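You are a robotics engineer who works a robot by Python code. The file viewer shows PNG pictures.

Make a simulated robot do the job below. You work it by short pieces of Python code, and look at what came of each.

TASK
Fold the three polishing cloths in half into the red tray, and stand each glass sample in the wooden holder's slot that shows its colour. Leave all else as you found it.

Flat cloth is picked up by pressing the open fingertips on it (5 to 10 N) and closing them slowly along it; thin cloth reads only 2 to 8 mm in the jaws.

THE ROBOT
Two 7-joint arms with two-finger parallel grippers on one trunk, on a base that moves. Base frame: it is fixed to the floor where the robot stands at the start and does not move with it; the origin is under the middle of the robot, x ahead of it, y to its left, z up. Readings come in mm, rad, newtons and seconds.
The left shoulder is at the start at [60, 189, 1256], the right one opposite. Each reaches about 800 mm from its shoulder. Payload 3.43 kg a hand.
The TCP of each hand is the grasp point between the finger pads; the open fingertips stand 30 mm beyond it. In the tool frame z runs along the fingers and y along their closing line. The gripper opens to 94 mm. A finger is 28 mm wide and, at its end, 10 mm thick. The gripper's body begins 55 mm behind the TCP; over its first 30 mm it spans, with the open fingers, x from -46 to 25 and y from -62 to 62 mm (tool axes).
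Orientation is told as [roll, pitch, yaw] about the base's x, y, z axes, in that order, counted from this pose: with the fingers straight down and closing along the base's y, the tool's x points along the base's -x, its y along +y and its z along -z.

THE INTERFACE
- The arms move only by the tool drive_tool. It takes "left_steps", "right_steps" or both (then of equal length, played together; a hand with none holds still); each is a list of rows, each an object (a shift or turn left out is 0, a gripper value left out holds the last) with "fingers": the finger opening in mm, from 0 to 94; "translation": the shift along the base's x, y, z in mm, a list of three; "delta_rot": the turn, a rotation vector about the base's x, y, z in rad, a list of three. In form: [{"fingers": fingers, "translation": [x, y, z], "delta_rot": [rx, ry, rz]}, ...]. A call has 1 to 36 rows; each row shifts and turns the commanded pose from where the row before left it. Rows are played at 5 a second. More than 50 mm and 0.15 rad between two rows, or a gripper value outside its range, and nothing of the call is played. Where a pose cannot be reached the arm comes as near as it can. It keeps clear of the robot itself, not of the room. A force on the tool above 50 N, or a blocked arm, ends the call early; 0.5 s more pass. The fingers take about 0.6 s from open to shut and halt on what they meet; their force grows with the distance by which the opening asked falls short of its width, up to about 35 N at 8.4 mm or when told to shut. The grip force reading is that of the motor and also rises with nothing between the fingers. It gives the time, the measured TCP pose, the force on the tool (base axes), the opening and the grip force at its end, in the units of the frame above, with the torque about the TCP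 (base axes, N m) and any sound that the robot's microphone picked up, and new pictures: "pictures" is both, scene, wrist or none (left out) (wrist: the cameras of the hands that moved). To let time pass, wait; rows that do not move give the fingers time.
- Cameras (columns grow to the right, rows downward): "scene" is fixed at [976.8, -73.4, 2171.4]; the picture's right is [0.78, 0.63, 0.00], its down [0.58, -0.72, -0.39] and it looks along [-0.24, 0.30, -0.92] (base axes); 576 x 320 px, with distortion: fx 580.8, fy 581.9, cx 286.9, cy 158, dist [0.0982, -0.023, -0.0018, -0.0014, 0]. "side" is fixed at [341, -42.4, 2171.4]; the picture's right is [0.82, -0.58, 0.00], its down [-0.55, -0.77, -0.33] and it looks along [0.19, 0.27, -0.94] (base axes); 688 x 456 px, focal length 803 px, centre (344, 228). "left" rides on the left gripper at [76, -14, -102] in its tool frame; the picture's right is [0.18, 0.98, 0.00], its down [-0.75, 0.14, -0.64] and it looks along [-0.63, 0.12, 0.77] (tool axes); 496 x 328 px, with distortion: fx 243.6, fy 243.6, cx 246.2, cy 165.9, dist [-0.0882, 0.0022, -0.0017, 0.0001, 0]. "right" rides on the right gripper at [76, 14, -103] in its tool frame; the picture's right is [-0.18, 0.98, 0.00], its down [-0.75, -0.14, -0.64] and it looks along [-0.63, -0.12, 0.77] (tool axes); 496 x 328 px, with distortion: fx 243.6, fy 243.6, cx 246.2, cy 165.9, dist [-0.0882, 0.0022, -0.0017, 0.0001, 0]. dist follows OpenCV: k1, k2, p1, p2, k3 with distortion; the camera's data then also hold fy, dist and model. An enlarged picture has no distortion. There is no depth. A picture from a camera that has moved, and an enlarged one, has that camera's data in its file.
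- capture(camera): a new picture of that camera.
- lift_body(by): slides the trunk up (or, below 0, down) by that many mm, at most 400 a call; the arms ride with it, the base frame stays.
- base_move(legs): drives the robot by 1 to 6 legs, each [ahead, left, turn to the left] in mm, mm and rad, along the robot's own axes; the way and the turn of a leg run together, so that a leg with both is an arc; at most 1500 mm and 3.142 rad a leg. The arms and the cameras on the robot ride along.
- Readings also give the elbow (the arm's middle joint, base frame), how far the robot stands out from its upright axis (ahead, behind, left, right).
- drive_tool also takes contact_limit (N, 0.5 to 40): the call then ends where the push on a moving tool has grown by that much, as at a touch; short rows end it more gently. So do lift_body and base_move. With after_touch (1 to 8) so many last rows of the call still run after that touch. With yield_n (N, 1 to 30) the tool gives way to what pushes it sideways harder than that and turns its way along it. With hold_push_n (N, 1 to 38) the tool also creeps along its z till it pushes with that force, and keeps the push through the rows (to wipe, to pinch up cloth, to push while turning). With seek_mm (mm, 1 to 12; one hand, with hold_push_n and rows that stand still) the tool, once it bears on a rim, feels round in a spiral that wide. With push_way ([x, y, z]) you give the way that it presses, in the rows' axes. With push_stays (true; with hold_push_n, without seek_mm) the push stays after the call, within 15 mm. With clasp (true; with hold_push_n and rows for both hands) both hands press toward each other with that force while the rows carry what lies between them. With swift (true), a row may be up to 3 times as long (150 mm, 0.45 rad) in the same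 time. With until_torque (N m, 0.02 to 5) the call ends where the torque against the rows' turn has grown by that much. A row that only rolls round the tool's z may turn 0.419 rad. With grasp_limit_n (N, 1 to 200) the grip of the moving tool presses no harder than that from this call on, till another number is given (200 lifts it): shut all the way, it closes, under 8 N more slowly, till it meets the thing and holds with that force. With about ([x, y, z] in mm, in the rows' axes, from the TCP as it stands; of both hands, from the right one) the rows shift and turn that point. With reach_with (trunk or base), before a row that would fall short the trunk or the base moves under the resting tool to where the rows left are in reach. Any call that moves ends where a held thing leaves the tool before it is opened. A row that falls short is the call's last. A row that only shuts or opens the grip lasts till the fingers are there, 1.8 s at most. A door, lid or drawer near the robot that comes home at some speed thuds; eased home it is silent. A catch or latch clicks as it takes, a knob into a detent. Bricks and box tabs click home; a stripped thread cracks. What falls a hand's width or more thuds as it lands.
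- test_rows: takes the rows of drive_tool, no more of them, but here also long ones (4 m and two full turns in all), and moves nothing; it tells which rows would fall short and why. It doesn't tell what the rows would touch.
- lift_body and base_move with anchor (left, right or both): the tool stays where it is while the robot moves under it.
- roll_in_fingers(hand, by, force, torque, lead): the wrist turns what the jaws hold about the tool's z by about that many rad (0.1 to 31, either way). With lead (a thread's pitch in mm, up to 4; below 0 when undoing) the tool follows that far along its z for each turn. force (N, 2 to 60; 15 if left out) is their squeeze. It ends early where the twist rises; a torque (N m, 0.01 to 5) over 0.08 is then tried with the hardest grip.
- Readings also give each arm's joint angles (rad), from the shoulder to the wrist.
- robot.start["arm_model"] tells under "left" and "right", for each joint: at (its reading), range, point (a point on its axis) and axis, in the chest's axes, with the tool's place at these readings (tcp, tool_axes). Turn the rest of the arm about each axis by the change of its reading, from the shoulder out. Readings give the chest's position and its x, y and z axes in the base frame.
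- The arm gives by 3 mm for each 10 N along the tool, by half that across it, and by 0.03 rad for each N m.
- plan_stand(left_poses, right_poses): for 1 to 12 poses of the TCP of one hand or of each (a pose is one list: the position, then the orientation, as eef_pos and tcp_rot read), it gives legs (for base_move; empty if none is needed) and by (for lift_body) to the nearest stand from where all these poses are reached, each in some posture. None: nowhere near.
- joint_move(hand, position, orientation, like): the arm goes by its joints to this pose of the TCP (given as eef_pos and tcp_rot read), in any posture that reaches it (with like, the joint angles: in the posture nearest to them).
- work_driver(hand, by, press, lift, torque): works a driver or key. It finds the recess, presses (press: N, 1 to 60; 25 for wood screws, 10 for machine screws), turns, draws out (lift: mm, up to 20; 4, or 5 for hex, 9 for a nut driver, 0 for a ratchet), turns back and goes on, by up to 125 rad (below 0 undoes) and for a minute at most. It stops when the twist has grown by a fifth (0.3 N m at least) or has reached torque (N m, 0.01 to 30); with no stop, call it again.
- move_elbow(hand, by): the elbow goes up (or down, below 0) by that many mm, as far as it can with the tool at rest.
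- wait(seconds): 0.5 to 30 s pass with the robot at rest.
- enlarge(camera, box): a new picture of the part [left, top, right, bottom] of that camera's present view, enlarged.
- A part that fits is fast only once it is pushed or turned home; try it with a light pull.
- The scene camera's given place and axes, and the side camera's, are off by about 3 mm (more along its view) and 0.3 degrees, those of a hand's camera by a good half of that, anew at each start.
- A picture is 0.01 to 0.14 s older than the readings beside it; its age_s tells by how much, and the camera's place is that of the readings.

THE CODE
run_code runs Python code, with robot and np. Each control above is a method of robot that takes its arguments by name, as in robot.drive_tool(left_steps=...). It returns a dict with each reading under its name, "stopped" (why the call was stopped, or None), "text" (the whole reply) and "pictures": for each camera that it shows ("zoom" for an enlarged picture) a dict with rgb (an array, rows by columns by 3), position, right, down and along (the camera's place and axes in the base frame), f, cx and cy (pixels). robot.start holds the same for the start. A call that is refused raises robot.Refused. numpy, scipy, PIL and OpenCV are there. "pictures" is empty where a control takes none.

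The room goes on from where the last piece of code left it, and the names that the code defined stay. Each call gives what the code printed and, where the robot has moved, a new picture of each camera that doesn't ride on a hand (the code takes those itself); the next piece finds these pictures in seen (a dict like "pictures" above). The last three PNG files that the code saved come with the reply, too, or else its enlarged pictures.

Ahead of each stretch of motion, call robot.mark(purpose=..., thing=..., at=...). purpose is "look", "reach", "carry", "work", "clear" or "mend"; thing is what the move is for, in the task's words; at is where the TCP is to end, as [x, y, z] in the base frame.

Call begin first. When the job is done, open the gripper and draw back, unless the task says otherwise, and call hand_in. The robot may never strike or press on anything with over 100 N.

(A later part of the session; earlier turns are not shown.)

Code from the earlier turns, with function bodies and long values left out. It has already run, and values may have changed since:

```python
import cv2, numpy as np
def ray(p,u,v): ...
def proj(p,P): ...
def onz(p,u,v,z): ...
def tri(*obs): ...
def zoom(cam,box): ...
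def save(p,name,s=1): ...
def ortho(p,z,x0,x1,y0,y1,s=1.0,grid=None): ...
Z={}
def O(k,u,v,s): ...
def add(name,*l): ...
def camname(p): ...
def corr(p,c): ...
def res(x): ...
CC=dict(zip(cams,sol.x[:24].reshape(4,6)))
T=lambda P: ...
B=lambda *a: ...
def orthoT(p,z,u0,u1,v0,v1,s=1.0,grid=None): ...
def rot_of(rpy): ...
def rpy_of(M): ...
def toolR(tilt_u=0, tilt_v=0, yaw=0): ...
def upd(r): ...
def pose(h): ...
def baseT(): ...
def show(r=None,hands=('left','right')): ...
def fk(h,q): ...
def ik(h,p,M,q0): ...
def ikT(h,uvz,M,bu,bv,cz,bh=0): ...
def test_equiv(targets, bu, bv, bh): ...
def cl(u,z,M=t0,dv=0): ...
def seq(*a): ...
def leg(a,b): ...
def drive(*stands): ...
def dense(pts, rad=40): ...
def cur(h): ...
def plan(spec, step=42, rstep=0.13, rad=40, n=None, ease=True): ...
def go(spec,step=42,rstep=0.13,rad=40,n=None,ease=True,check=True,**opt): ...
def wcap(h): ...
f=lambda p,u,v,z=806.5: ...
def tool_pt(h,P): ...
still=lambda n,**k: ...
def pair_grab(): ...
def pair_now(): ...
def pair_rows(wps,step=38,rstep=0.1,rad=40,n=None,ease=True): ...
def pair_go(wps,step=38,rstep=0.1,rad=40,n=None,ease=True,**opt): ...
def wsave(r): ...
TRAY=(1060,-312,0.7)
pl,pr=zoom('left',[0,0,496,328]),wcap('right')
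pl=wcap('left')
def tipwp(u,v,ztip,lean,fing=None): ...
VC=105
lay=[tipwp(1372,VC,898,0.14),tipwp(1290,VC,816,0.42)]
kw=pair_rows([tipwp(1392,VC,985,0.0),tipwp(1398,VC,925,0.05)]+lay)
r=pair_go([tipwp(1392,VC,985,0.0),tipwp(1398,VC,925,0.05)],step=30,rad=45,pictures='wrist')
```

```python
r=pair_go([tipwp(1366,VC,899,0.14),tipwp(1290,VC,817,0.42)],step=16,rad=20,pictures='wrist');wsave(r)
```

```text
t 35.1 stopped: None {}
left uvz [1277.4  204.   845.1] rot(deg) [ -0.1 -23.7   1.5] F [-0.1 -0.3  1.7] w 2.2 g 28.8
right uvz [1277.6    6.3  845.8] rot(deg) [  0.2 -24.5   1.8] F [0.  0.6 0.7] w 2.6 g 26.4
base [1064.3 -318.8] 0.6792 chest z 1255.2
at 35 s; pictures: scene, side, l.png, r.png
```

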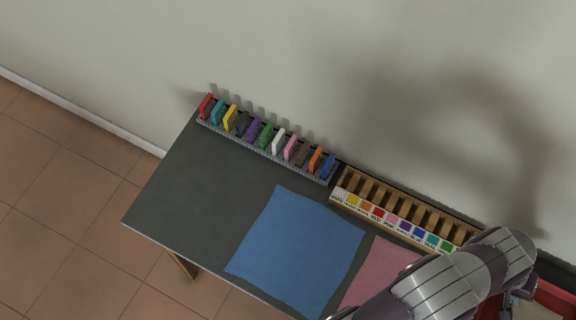

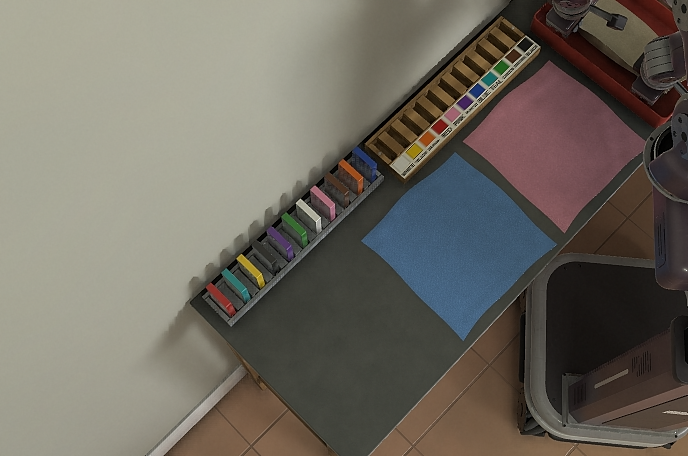

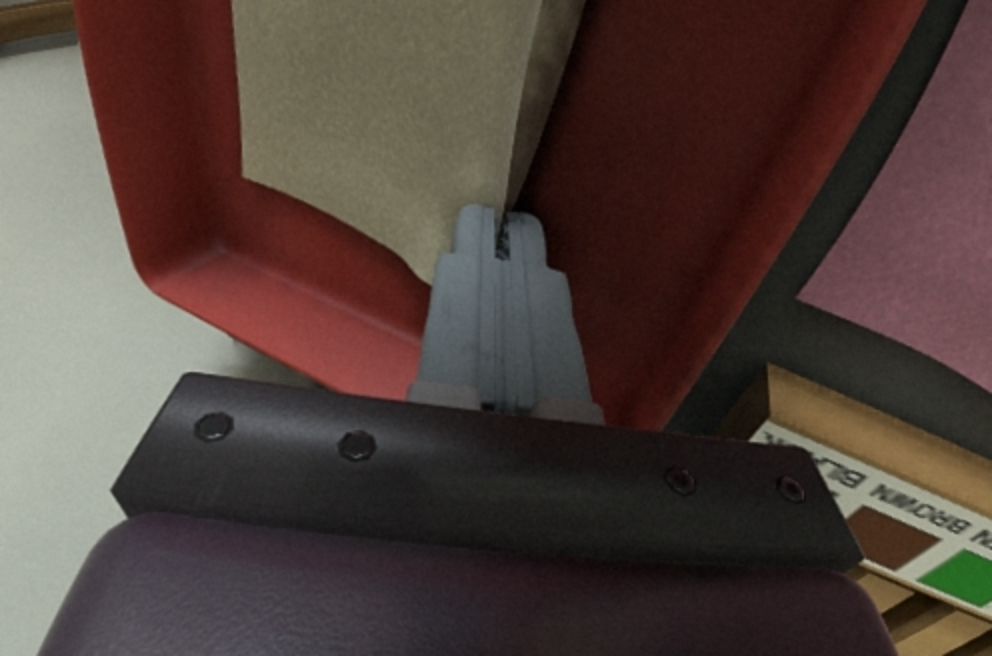

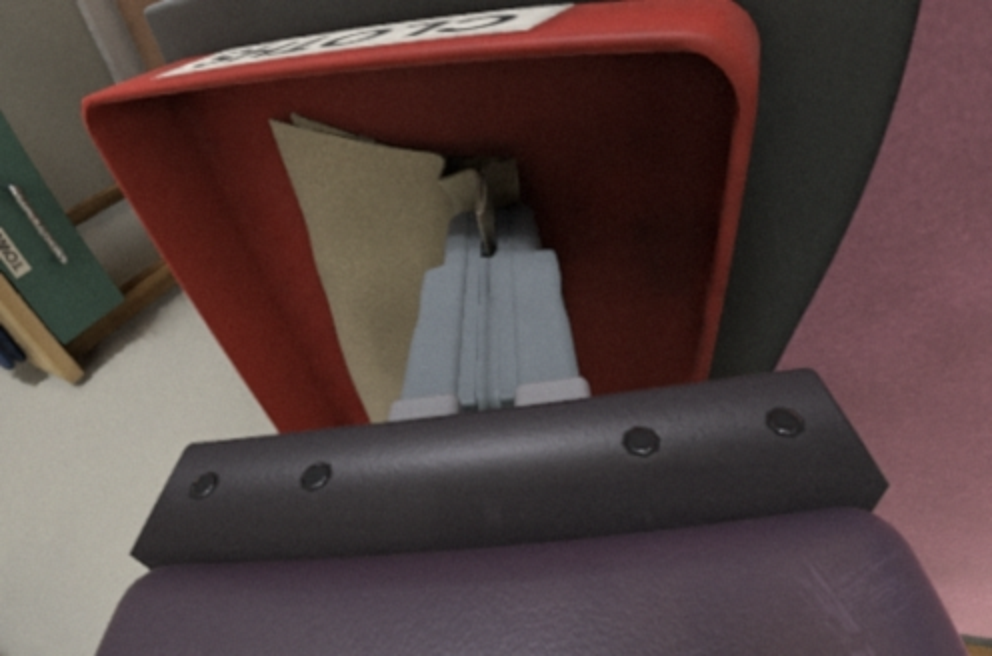

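```python
def bright(p,g=0.6): return (255*(p['rgb']/255.)**g).astype(np.uint8)
zr=zoom('right',[120,40,300,160]);save(bright(zr),'r.png',2)
zl=zoom('left',[100,0,320,160]);save(bright(zl),'l.png',2)
zs=zoom('side',[540,0,688,100]);save(bright(zs,.8),'s.png',1.5)
pl,pr=r['pictures']['left'],r['pictures']['right']
print(f(pr,270,120,811),f(pr,291,114,809),f(pl,243,178,811),f(pl,233,0,811),f(pr,515,160,809))
```

```text
[1372.5  -33.8  811. ] [1363.5  -34.7  809. ] [1398.6  221.3  811. ] [1396.9  158.   811. ] [1282.4  -18.8  809. ]
at 35 s; pictures: r.png, l.png, s.png
```

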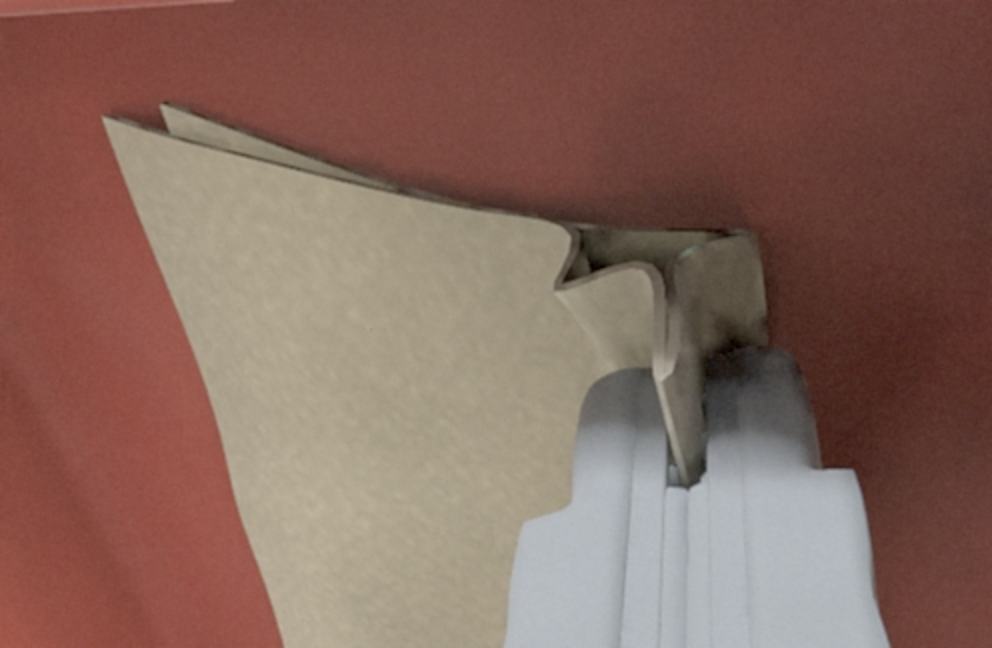

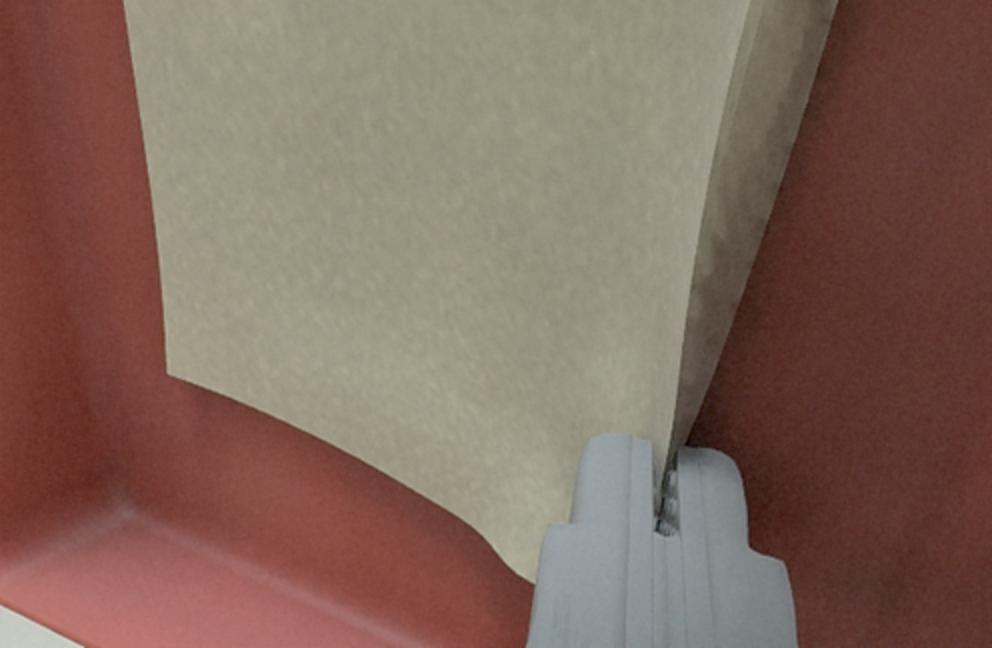

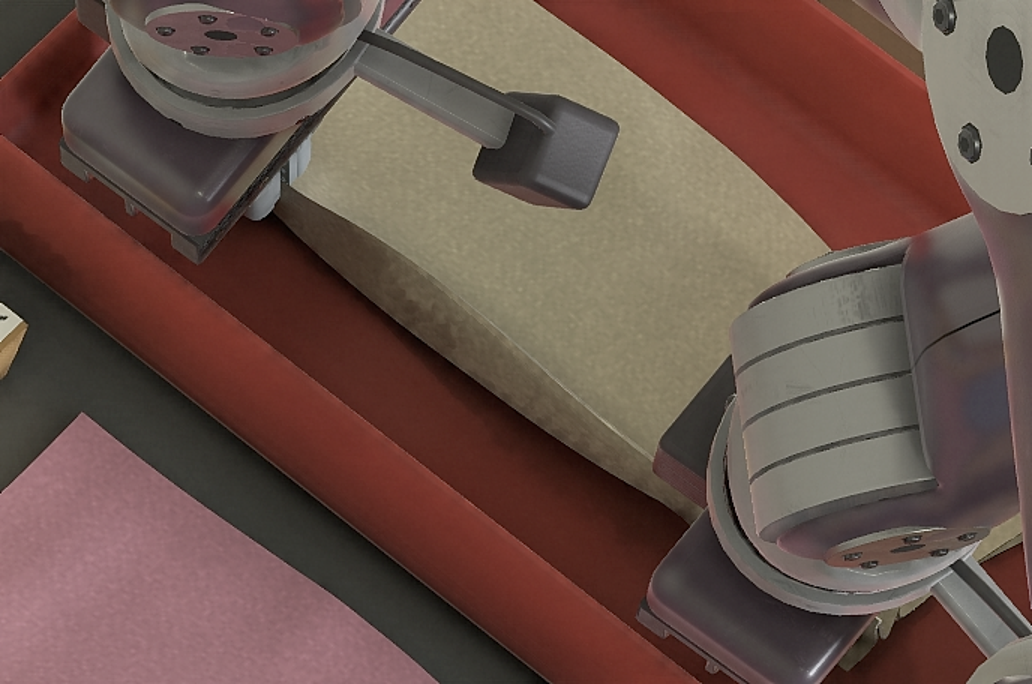

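```python
def hwp(h,u,ztip,lean,fing=None,v=None):
    M=toolR(tilt_u=-lean,yaw=0.028);v=T(pose(h)[0])[1] if v is None else v
    return (T(B(u,v,ztip)-30*M[:,2]),M,fing)
r=go({'left':[hwp('left',1280,818,0.38)],'right':[hwp('right',1271,819,0.34)]},n=3,pictures='wrist');wsave(r)
zr=zoom('right',[100,40,300,170]);save(bright(zr),'r.png',2)
```

```text
t 36.2 stopped: None {}
left uvz [1268.7  203.7  845. ] rot(deg) [ -0.4 -22.    1.5] F [ 0.  -0.4 -0.1] w 2.2 g 28.3
right uvz [1259.9    6.8  847. ] rot(deg) [ -0.6 -19.4   1.5] F [0.1 0.4 0.3] w 2.6 g 26.5
base [1064.3 -318.8] 0.6792 chest z 1255.2
at 36 s; pictures: scene, side, l.png, r.png
```

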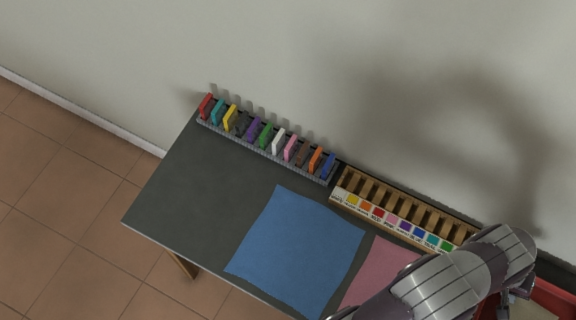

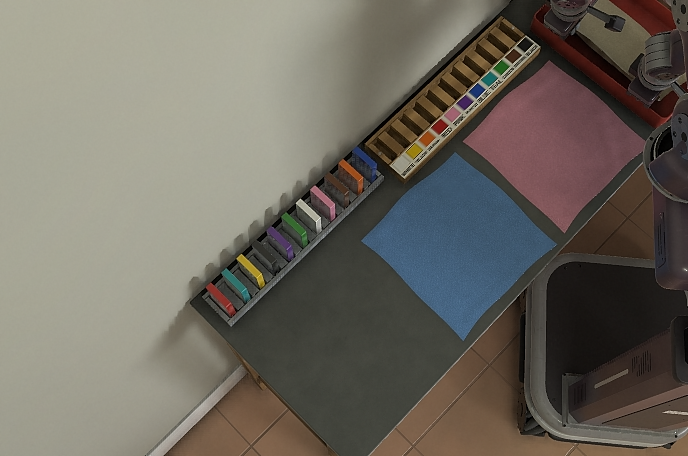

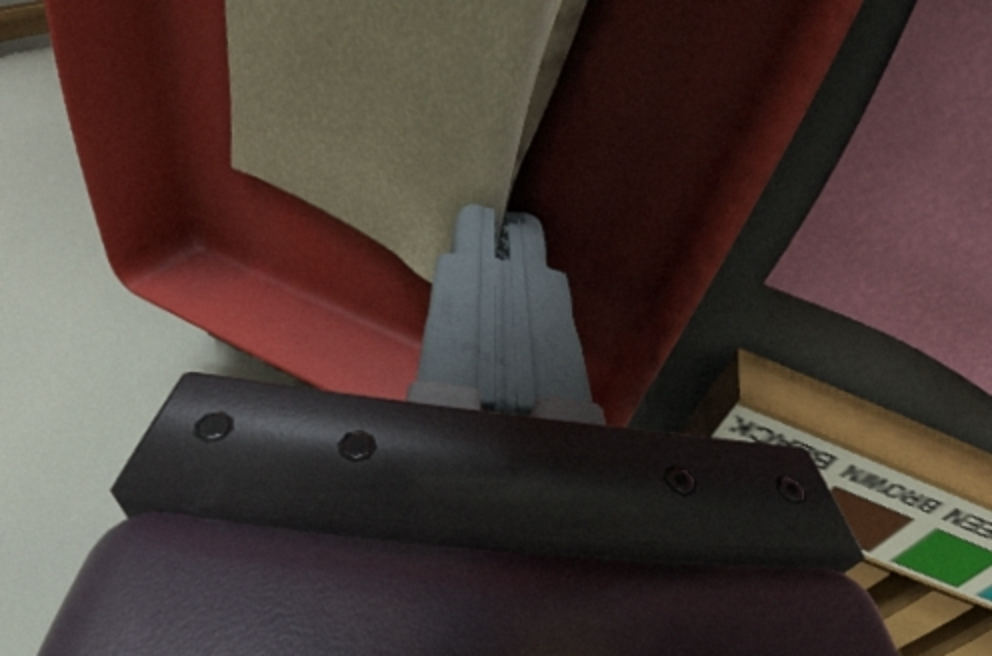

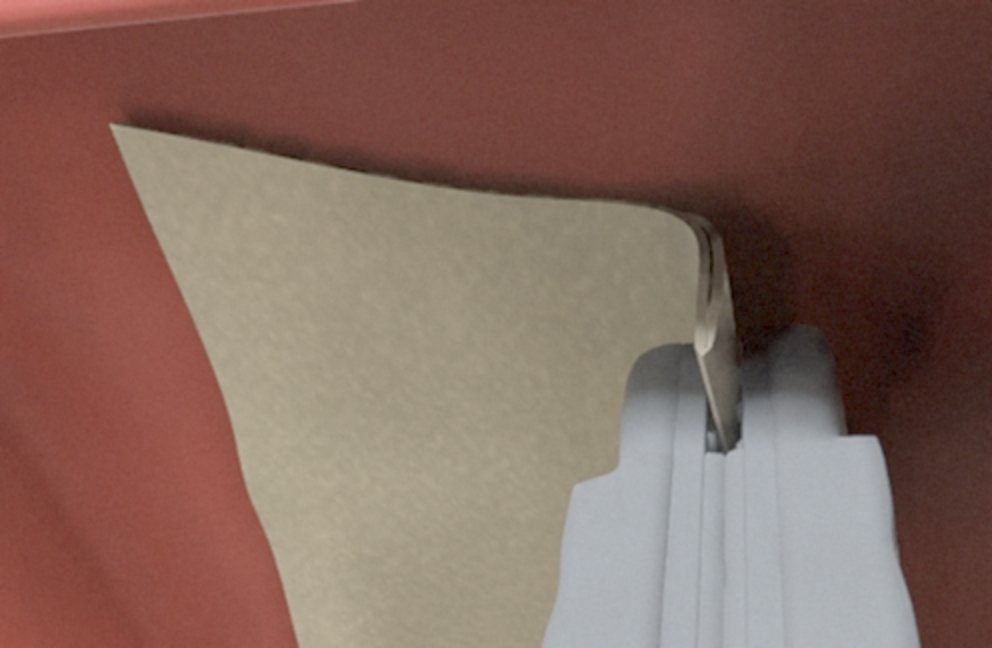

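```python
robot.mark(purpose='clear',thing='yellow polishing cloth',at=B(1245,204,920).tolist())
def release(uL,uR,z0,leanL,leanR):
    kw,_=plan({'left':[hwp('left',uL-12,z0+14,leanL,18),hwp('left',uL-22,z0+70,0.2,18)],'right':[hwp('right',uR-10,z0+15,leanR,18),hwp('right',uR-16,z0+70,0.2,18)]},n=6,rad=10)
    for k in kw: kw[k]=[{'fingers':18.}]+kw[k]
    t=robot.test_rows(**kw)['text']
    if 'every row is in reach' not in t: raise RuntimeError(t)
    r=upd(robot.drive_tool(**kw,pictures='wrist'));show(r);wsave(r);return r
r=release(1280,1271,818,0.38,0.34)
```

```text
t 38.2 stopped: None {}
left uvz [1252.1  203.6  917.3] rot(deg) [ -0.1 -11.6   1.7] F [0.3 0.  0. ] w 18.2 g 0.1
right uvz [1249.5    6.6  917.3] rot(deg) [  0.1 -11.4   1.8] F [ 0.1 -0.   0.3] w 17.5 g 0.0
base [1064.3 -318.8] 0.6812 chest z 1255.2
at 38 s; pictures: scene, side, l.png, r.png
```

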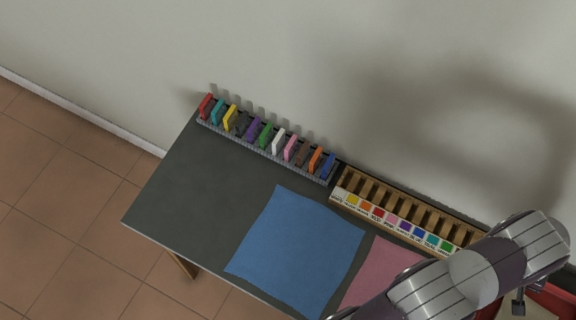

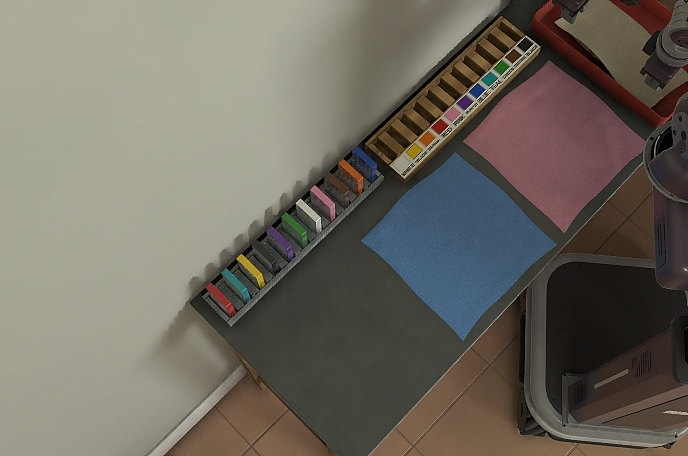

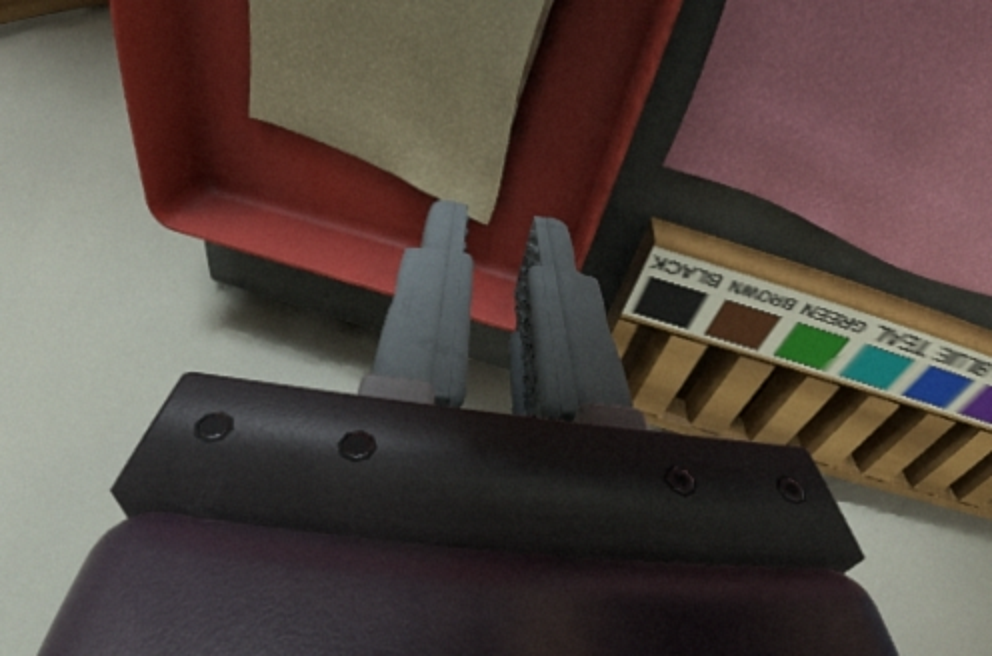

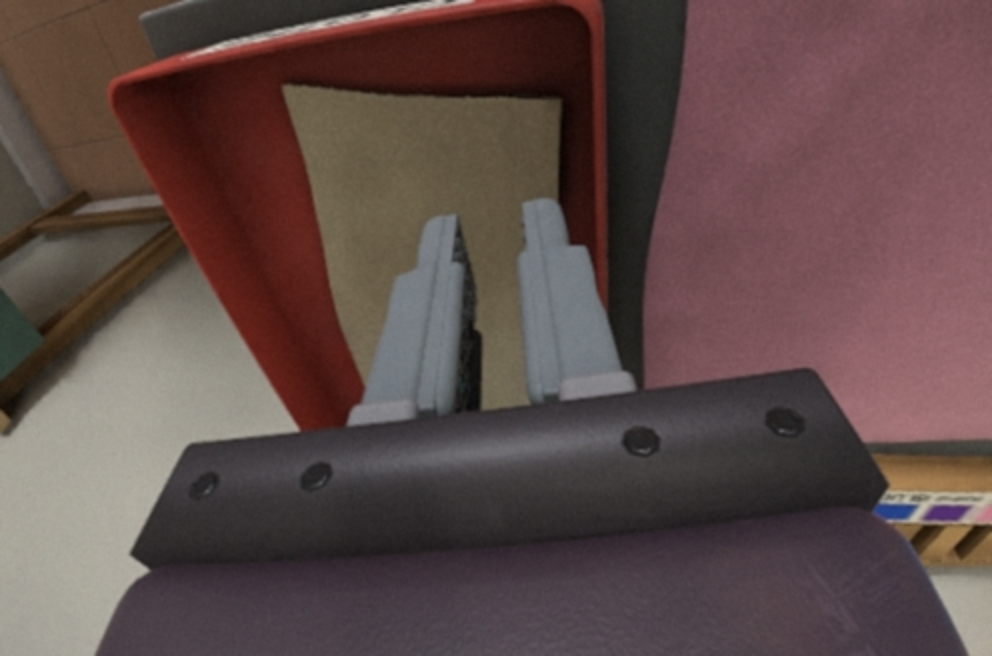

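```python
pl,pr=r['pictures']['left'],r['pictures']['right']
print(f(pr,283,85,811),f(pr,562,99,811),f(pl,251,117,811),f(pl,488,224,811))
print(test_equiv(seq(cl(799,917),cl(799,835),cl(799,1010)),655,-319,0.68))
robot.mark(purpose='reach',thing='blue polishing cloth',at=B(803,166,835).tolist())
r=drive((655,-319,0.685))
pl,pr=wcap('left'),wcap('right');save(pl,'l.png',2);save(pr,'r.png',2)
```

```text
[1360.1  -35.3  811. ] [1239.1  -15.4  811. ] [1390.2  215.8  811. ] [1268.8  235.4  811. ]
every row is in reach
t 41.2 stopped: None {}
left uvz [836.2 194.5 917.9] rot(deg) [ -0.2 -11.4   1.7] F [-0.1 -0.2 -0.1] w 18.2 g 0.0
right uvz [833.6  -3.4 917.8] rot(deg) [ -0.  -11.5   1.8] F [0.1 0.1 0.4] w 17.5 g 0.1
base [ 651.8 -327.9] 0.6782 chest z 1255.2
at 41 s; pictures: scene, side, l.png, r.png
```

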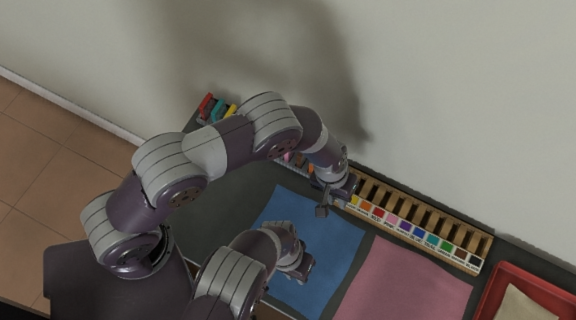

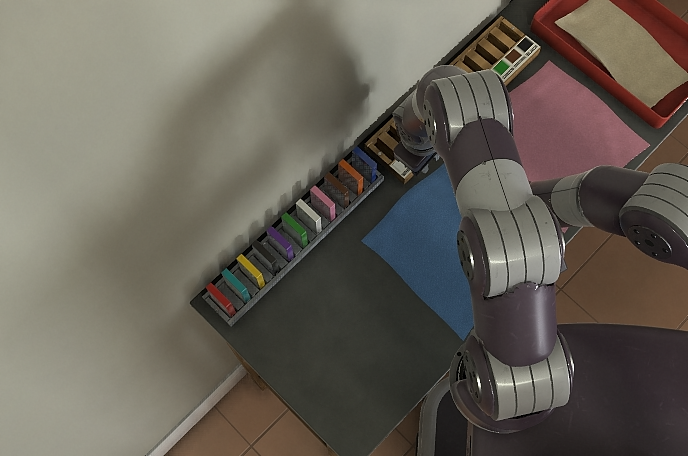

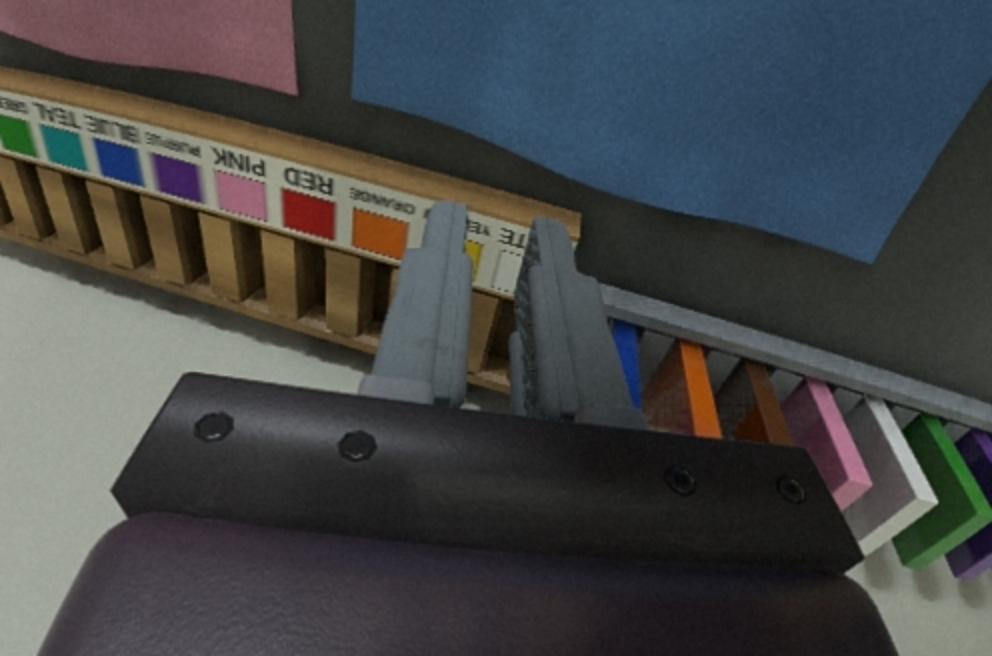

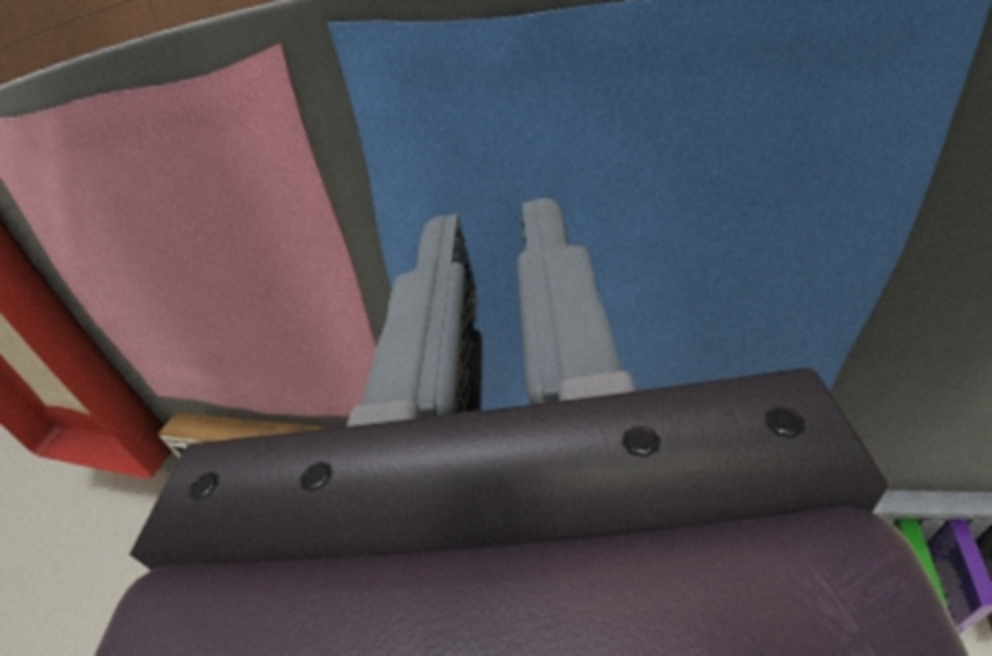

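```python
a,b=f(pl,873,263,805),f(pl,352,99,805);c=f(pr,328,23,806);print(a,b,np.linalg.norm(a-b),c,f(pr,281,44,806))
uL=(a[0]+b[0])/2-0.7;vL=(a[1]+b[1])/2-22;uR=c[0]-123.7+1.2;vR=c[1]+38
print(uL,vL,uR,vR)
tc=toolR(yaw=-0.028)
def down_on(uL,vL,uR,vR,z=875):
    go({'left':[((uL,vL,z),tc,56),((uL,vL,839),tc,56)],'right':[((uR,vR,z),tc,56),((uR,vR,840),tc,56)]},step=24,rad=25)
    r=upd(robot.drive_tool(left_steps=still(5),right_steps=still(5),hold_push_n=7));show(r);return r
r=down_on(uL,vL,uR,vR)
```

```text
[677.8 190.  805. ] [926.5 188.2 805. ] 248.65098859875025 [916.7 -65.5 806. ] [941.9 -61.3 806. ]
801.4714174219313 167.08637522747972 794.2021772363964 -27.456342146723472
t 42.7 stopped: None {}
left uvz [801.9 166.6 838.6] rot(deg) [ 0.1  0.1 -1.6] F [ 0.2 -0.1  0. ] w 56.2 g 0.0
right uvz [794.7 -27.5 839.5] rot(deg) [-0.1  0.1 -1.5] F [-0.  -0.1  0.2] w 55.7 g 0.0
base [ 651.9 -327.9] 0.6782 chest z 1255.1
t 43.9 stopped: None {}
left uvz [802.  166.3 833.1] rot(deg) [ 0.4 -0.1 -1.5] F [-0.7  0.   7.2] w 56.2 g 0.0
right uvz [794.9 -27.6 834. ] rot(deg) [ 0.   0.  -1.5] F [ 1.1 -0.8  8. ] w 55.7 g 0.1
base [ 651.9 -327.9] 0.6782 chest z 1255.2
at 44 s; pictures: scene, side
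```

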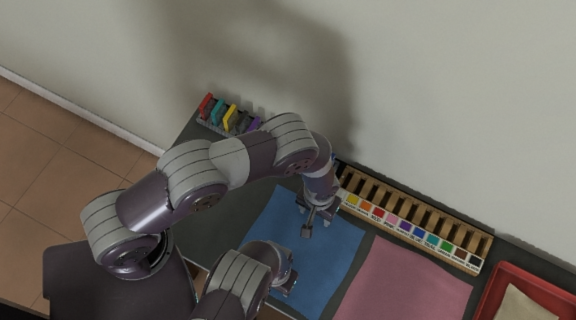

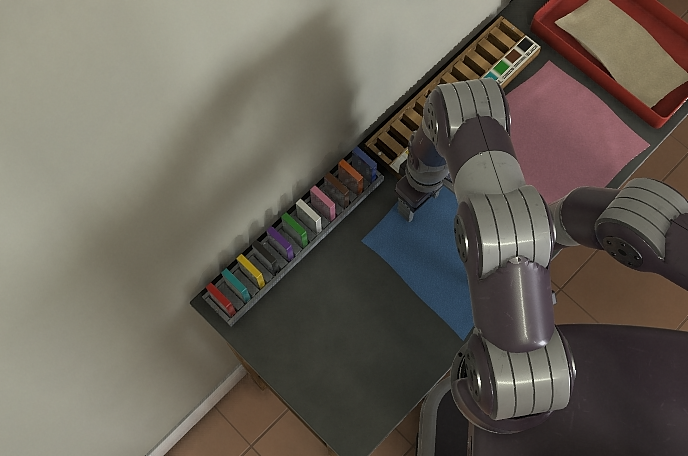

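```python
robot.mark(purpose='work',thing='blue polishing cloth',at=B(802,166,834).tolist())
def pinch():
    rows=[{'fingers':float(w)} for w in (49,42,35,28,21,14,7,0,0)]
    r=upd(robot.drive_tool(left_steps=rows,right_steps=rows,hold_push_n=7,pictures='wrist'));show(r);wsave(r);return r
r=pinch()
```

```text
t 47.6 stopped: None {}
left uvz [803.5 166.9 833.3] rot(deg) [ 0.2 -0.1 -1.8] F [ 2.8 -0.9  5.7] w 2.4 g 22.4
right uvz [794.8 -26.9 834.2] rot(deg) [ 0.1  0.1 -1.7] F [-0.2  0.7  7.1] w 2.4 g 34.6
base [ 651.9 -327.9] 0.6782 chest z 1255.0
at 48 s; pictures: scene, side, l.png, r.png
```

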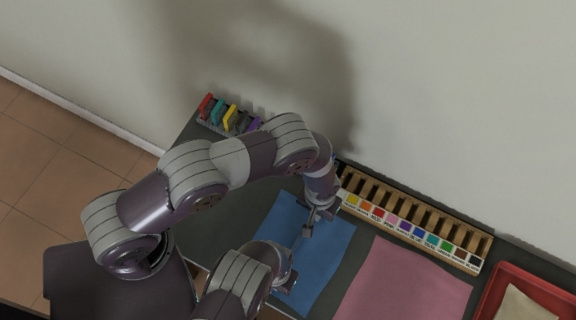

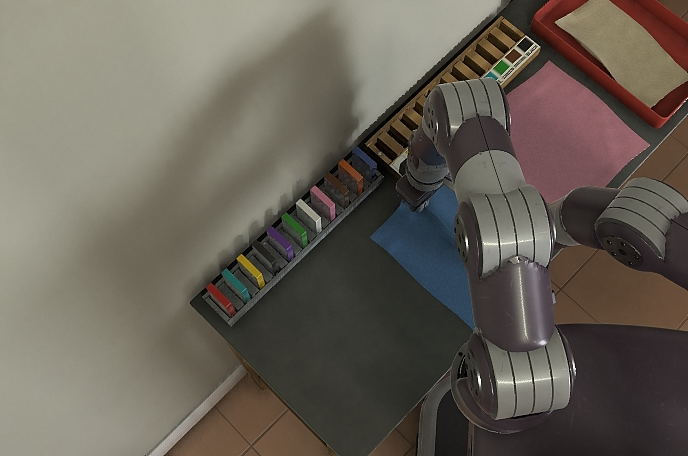

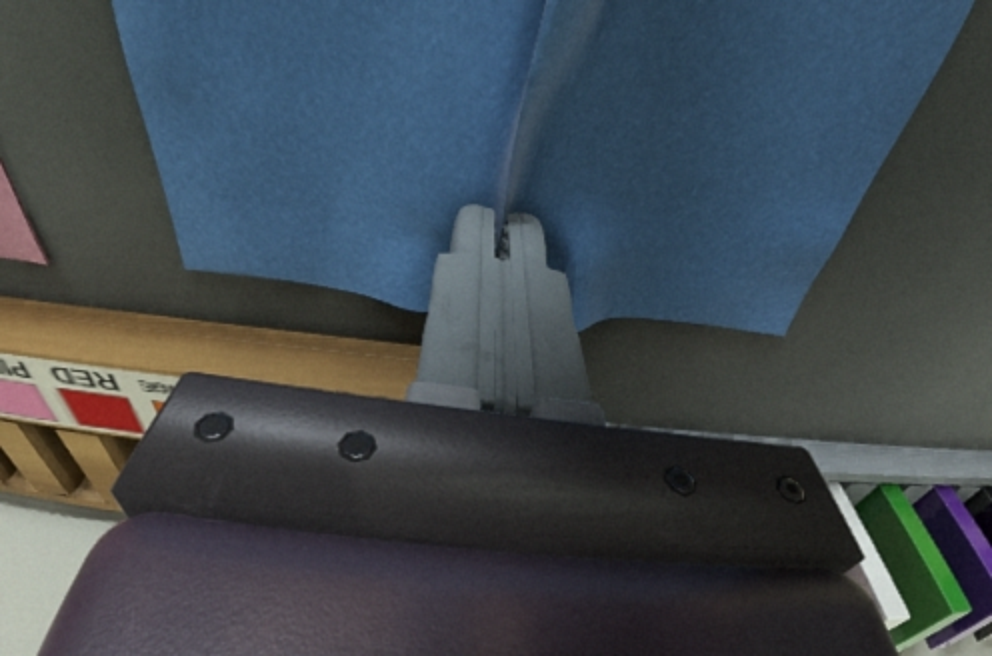

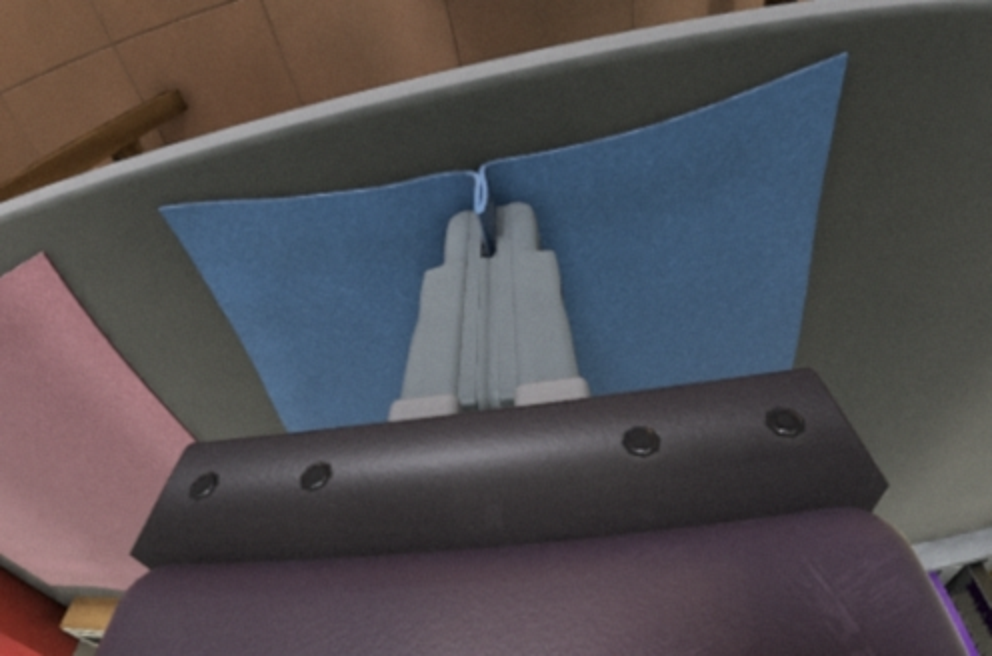

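```python
pl,pr=r['pictures']['left'],r['pictures']['right']
print('far corners',f(pl,785,335,804),f(pl,186,268,804),'near',f(pr,847,52,805),f(pr,160,208,805))
pair_grab()
robot.mark(purpose='carry',thing='blue polishing cloth',at=B(1275,204,848).tolist())
c=T(pair_now()[0])
r=pair_go([((c[0],c[1],975),toolR(yaw=-0.04)),((c[0]+90,95,1015),toolR())],step=28,rad=35,pictures='wrist');wsave(r)
```

```text
far corners [692.2 184.3 804. ] [902.1 188.7 804. ] near [694.7 -66.3 805. ] [889.3 -64.5 805. ]
pair yaw -2.564119531067202 dist 194.02035975639254
t 50.6 stopped: None {}
left uvz [ 887.8  192.1 1011.9] rot(deg) [-0.1 -0.1  0.9] F [ 0.3 -1.1 -0.4] w 2.4 g 22.1
right uvz [ 888.8   -2.7 1011.6] rot(deg) [0.3 0.  0.6] F [-0.1  1.   0.1] w 2.4 g 34.6
base [ 651.9 -327.9] 0.6782 chest z 1255.1
at 51 s; pictures: scene, side, l.png, r.png
```

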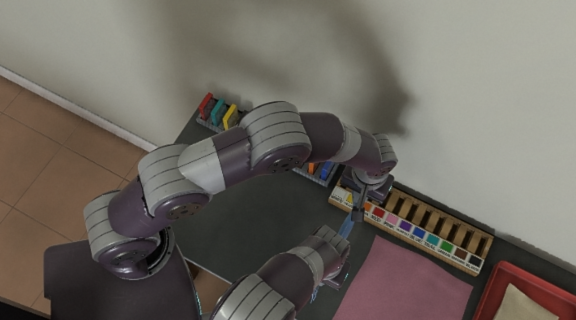

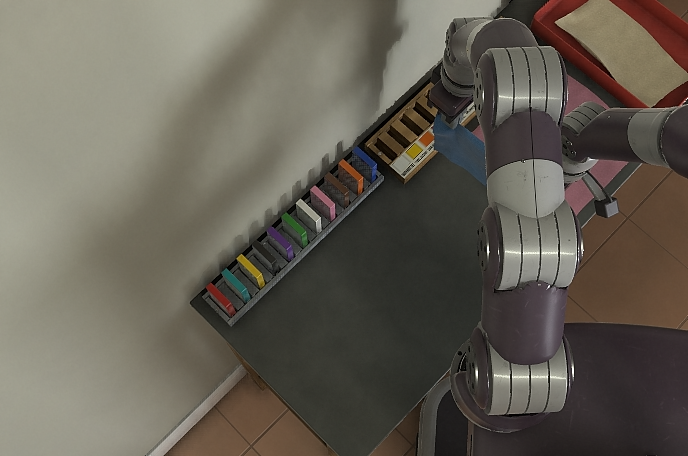

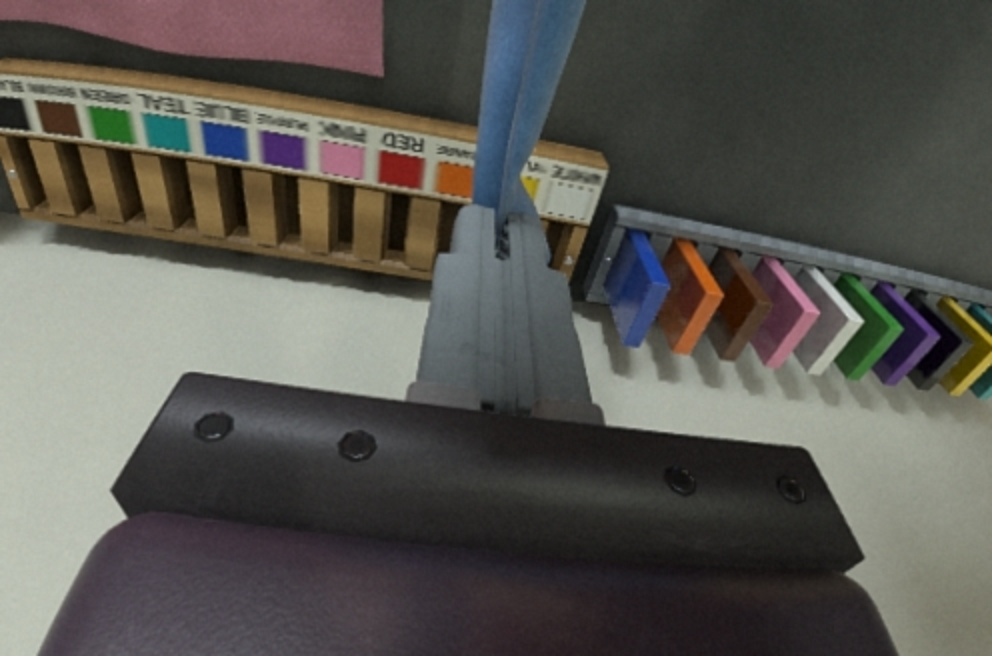

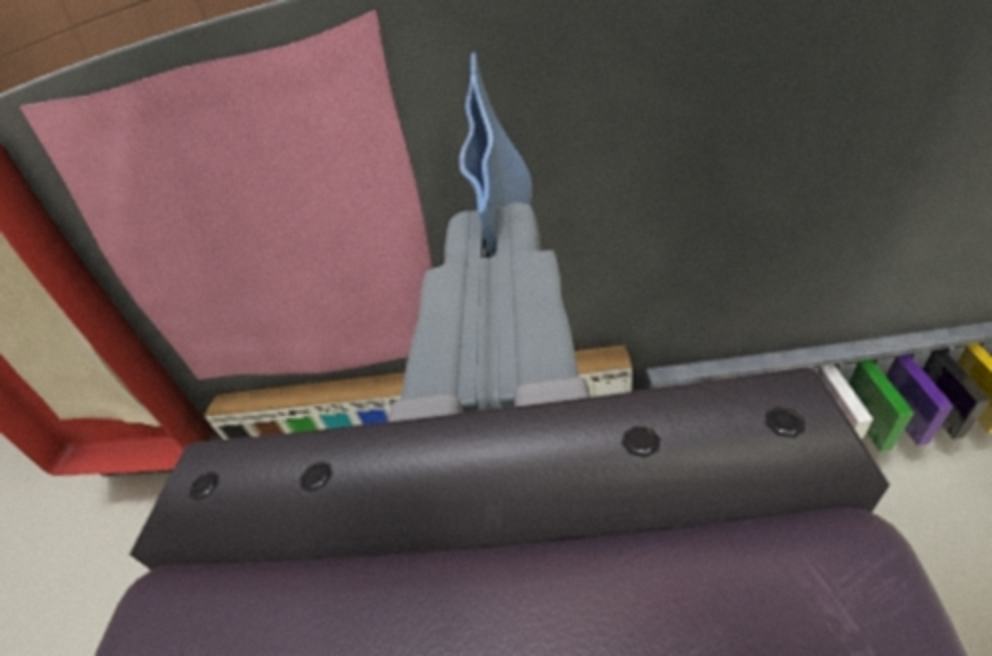

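```python
r=drive((1066,-318,0.685))
pl,pr=wcap('left'),wcap('right')
save(np.hstack([orthoT(pr,849,1160,1460,-120,330,2,20),orthoT(pl,849,1160,1460,-120,330,2,20)]),'o1.png')
```

```text
t 54.2 stopped: None {}
left uvz [1301.   210.4 1011.7] rot(deg) [-0.1 -0.2  1.1] F [ 0.5 -1.1 -0.2] w 2.4 g 22.5
right uvz [1303.4   15.4 1011.5] rot(deg) [-0.1 -0.   1.3] F [-0.2  0.9 -0.1] w 2.4 g 34.8
base [1064.2 -310.2] 0.6842 chest z 1255.1
at 54 s; pictures: scene, side, o1.png
```

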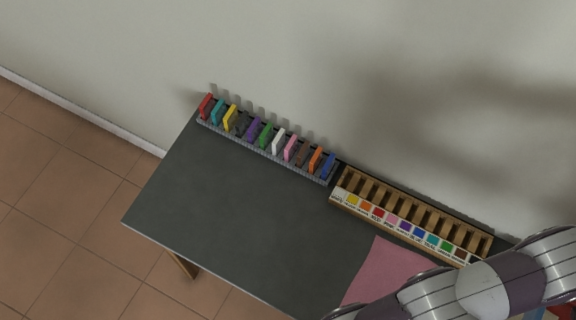

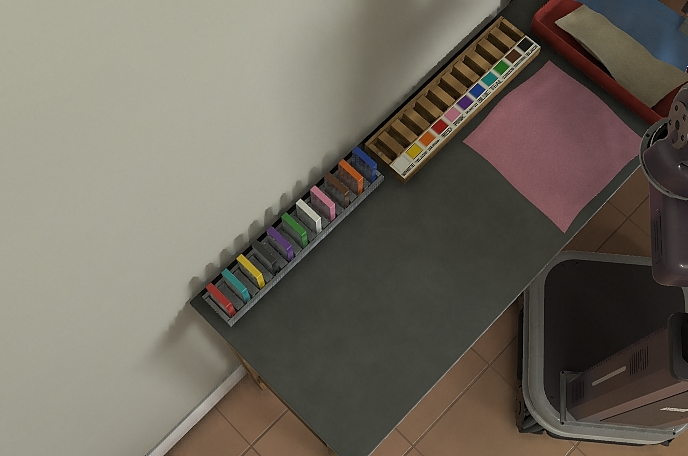

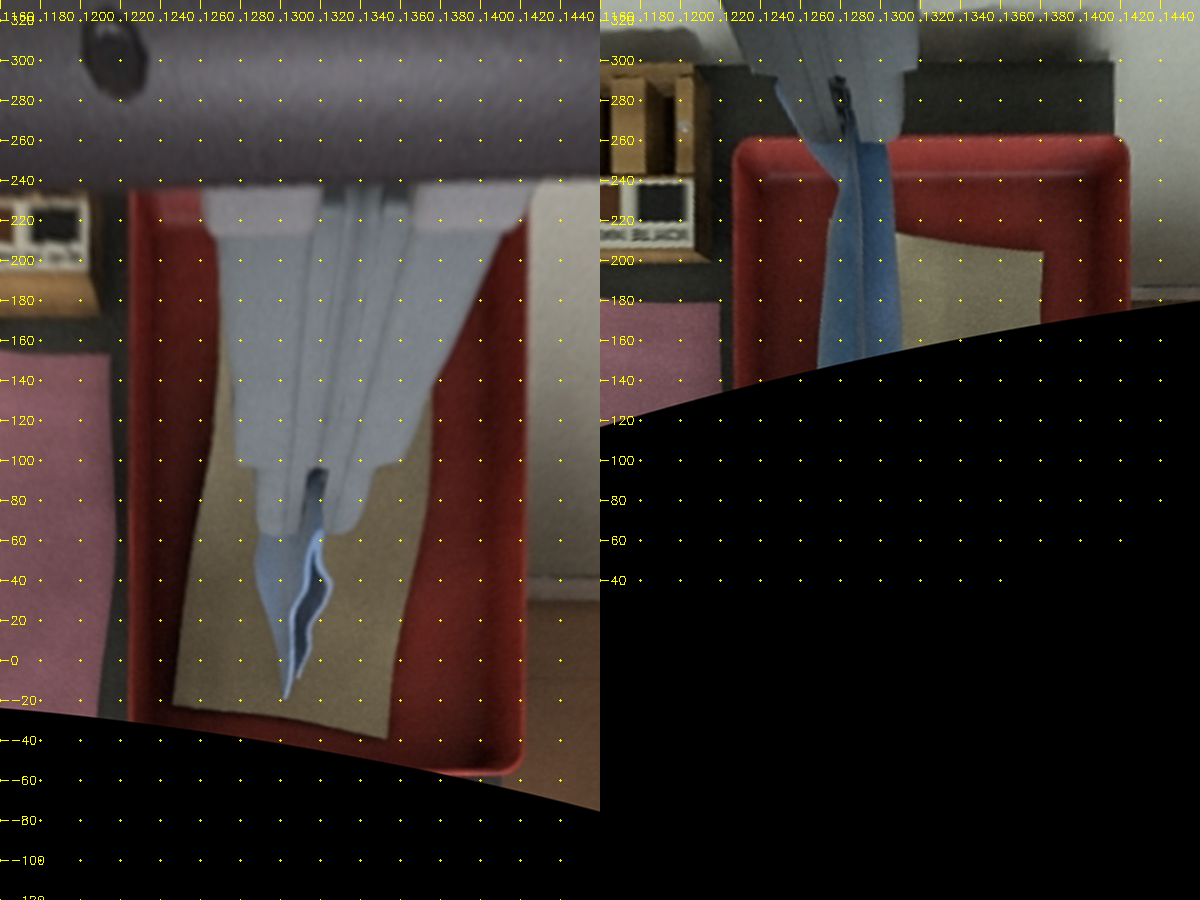

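```python
VC=107
r=pair_go([tipwp(1398,VC,978,0.0),tipwp(1403,VC,921,0.05)],step=26,rad=35,pictures='wrist');wsave(r)
```

```text
t 57.6 stopped: None {}
left uvz [1401.7  203.7  950. ] rot(deg) [ 0.3 -2.9  0.8] F [ 0.2 -0.5 -0.6] w 2.4 g 22.0
right uvz [1402.5    9.9  951.3] rot(deg) [ 0.1 -2.5  0.8] F [0.  0.6 0.1] w 2.4 g 34.7
base [1064.2 -310.2] 0.6842 chest z 1255.2
at 58 s; pictures: scene, side, l.png, r.png
```

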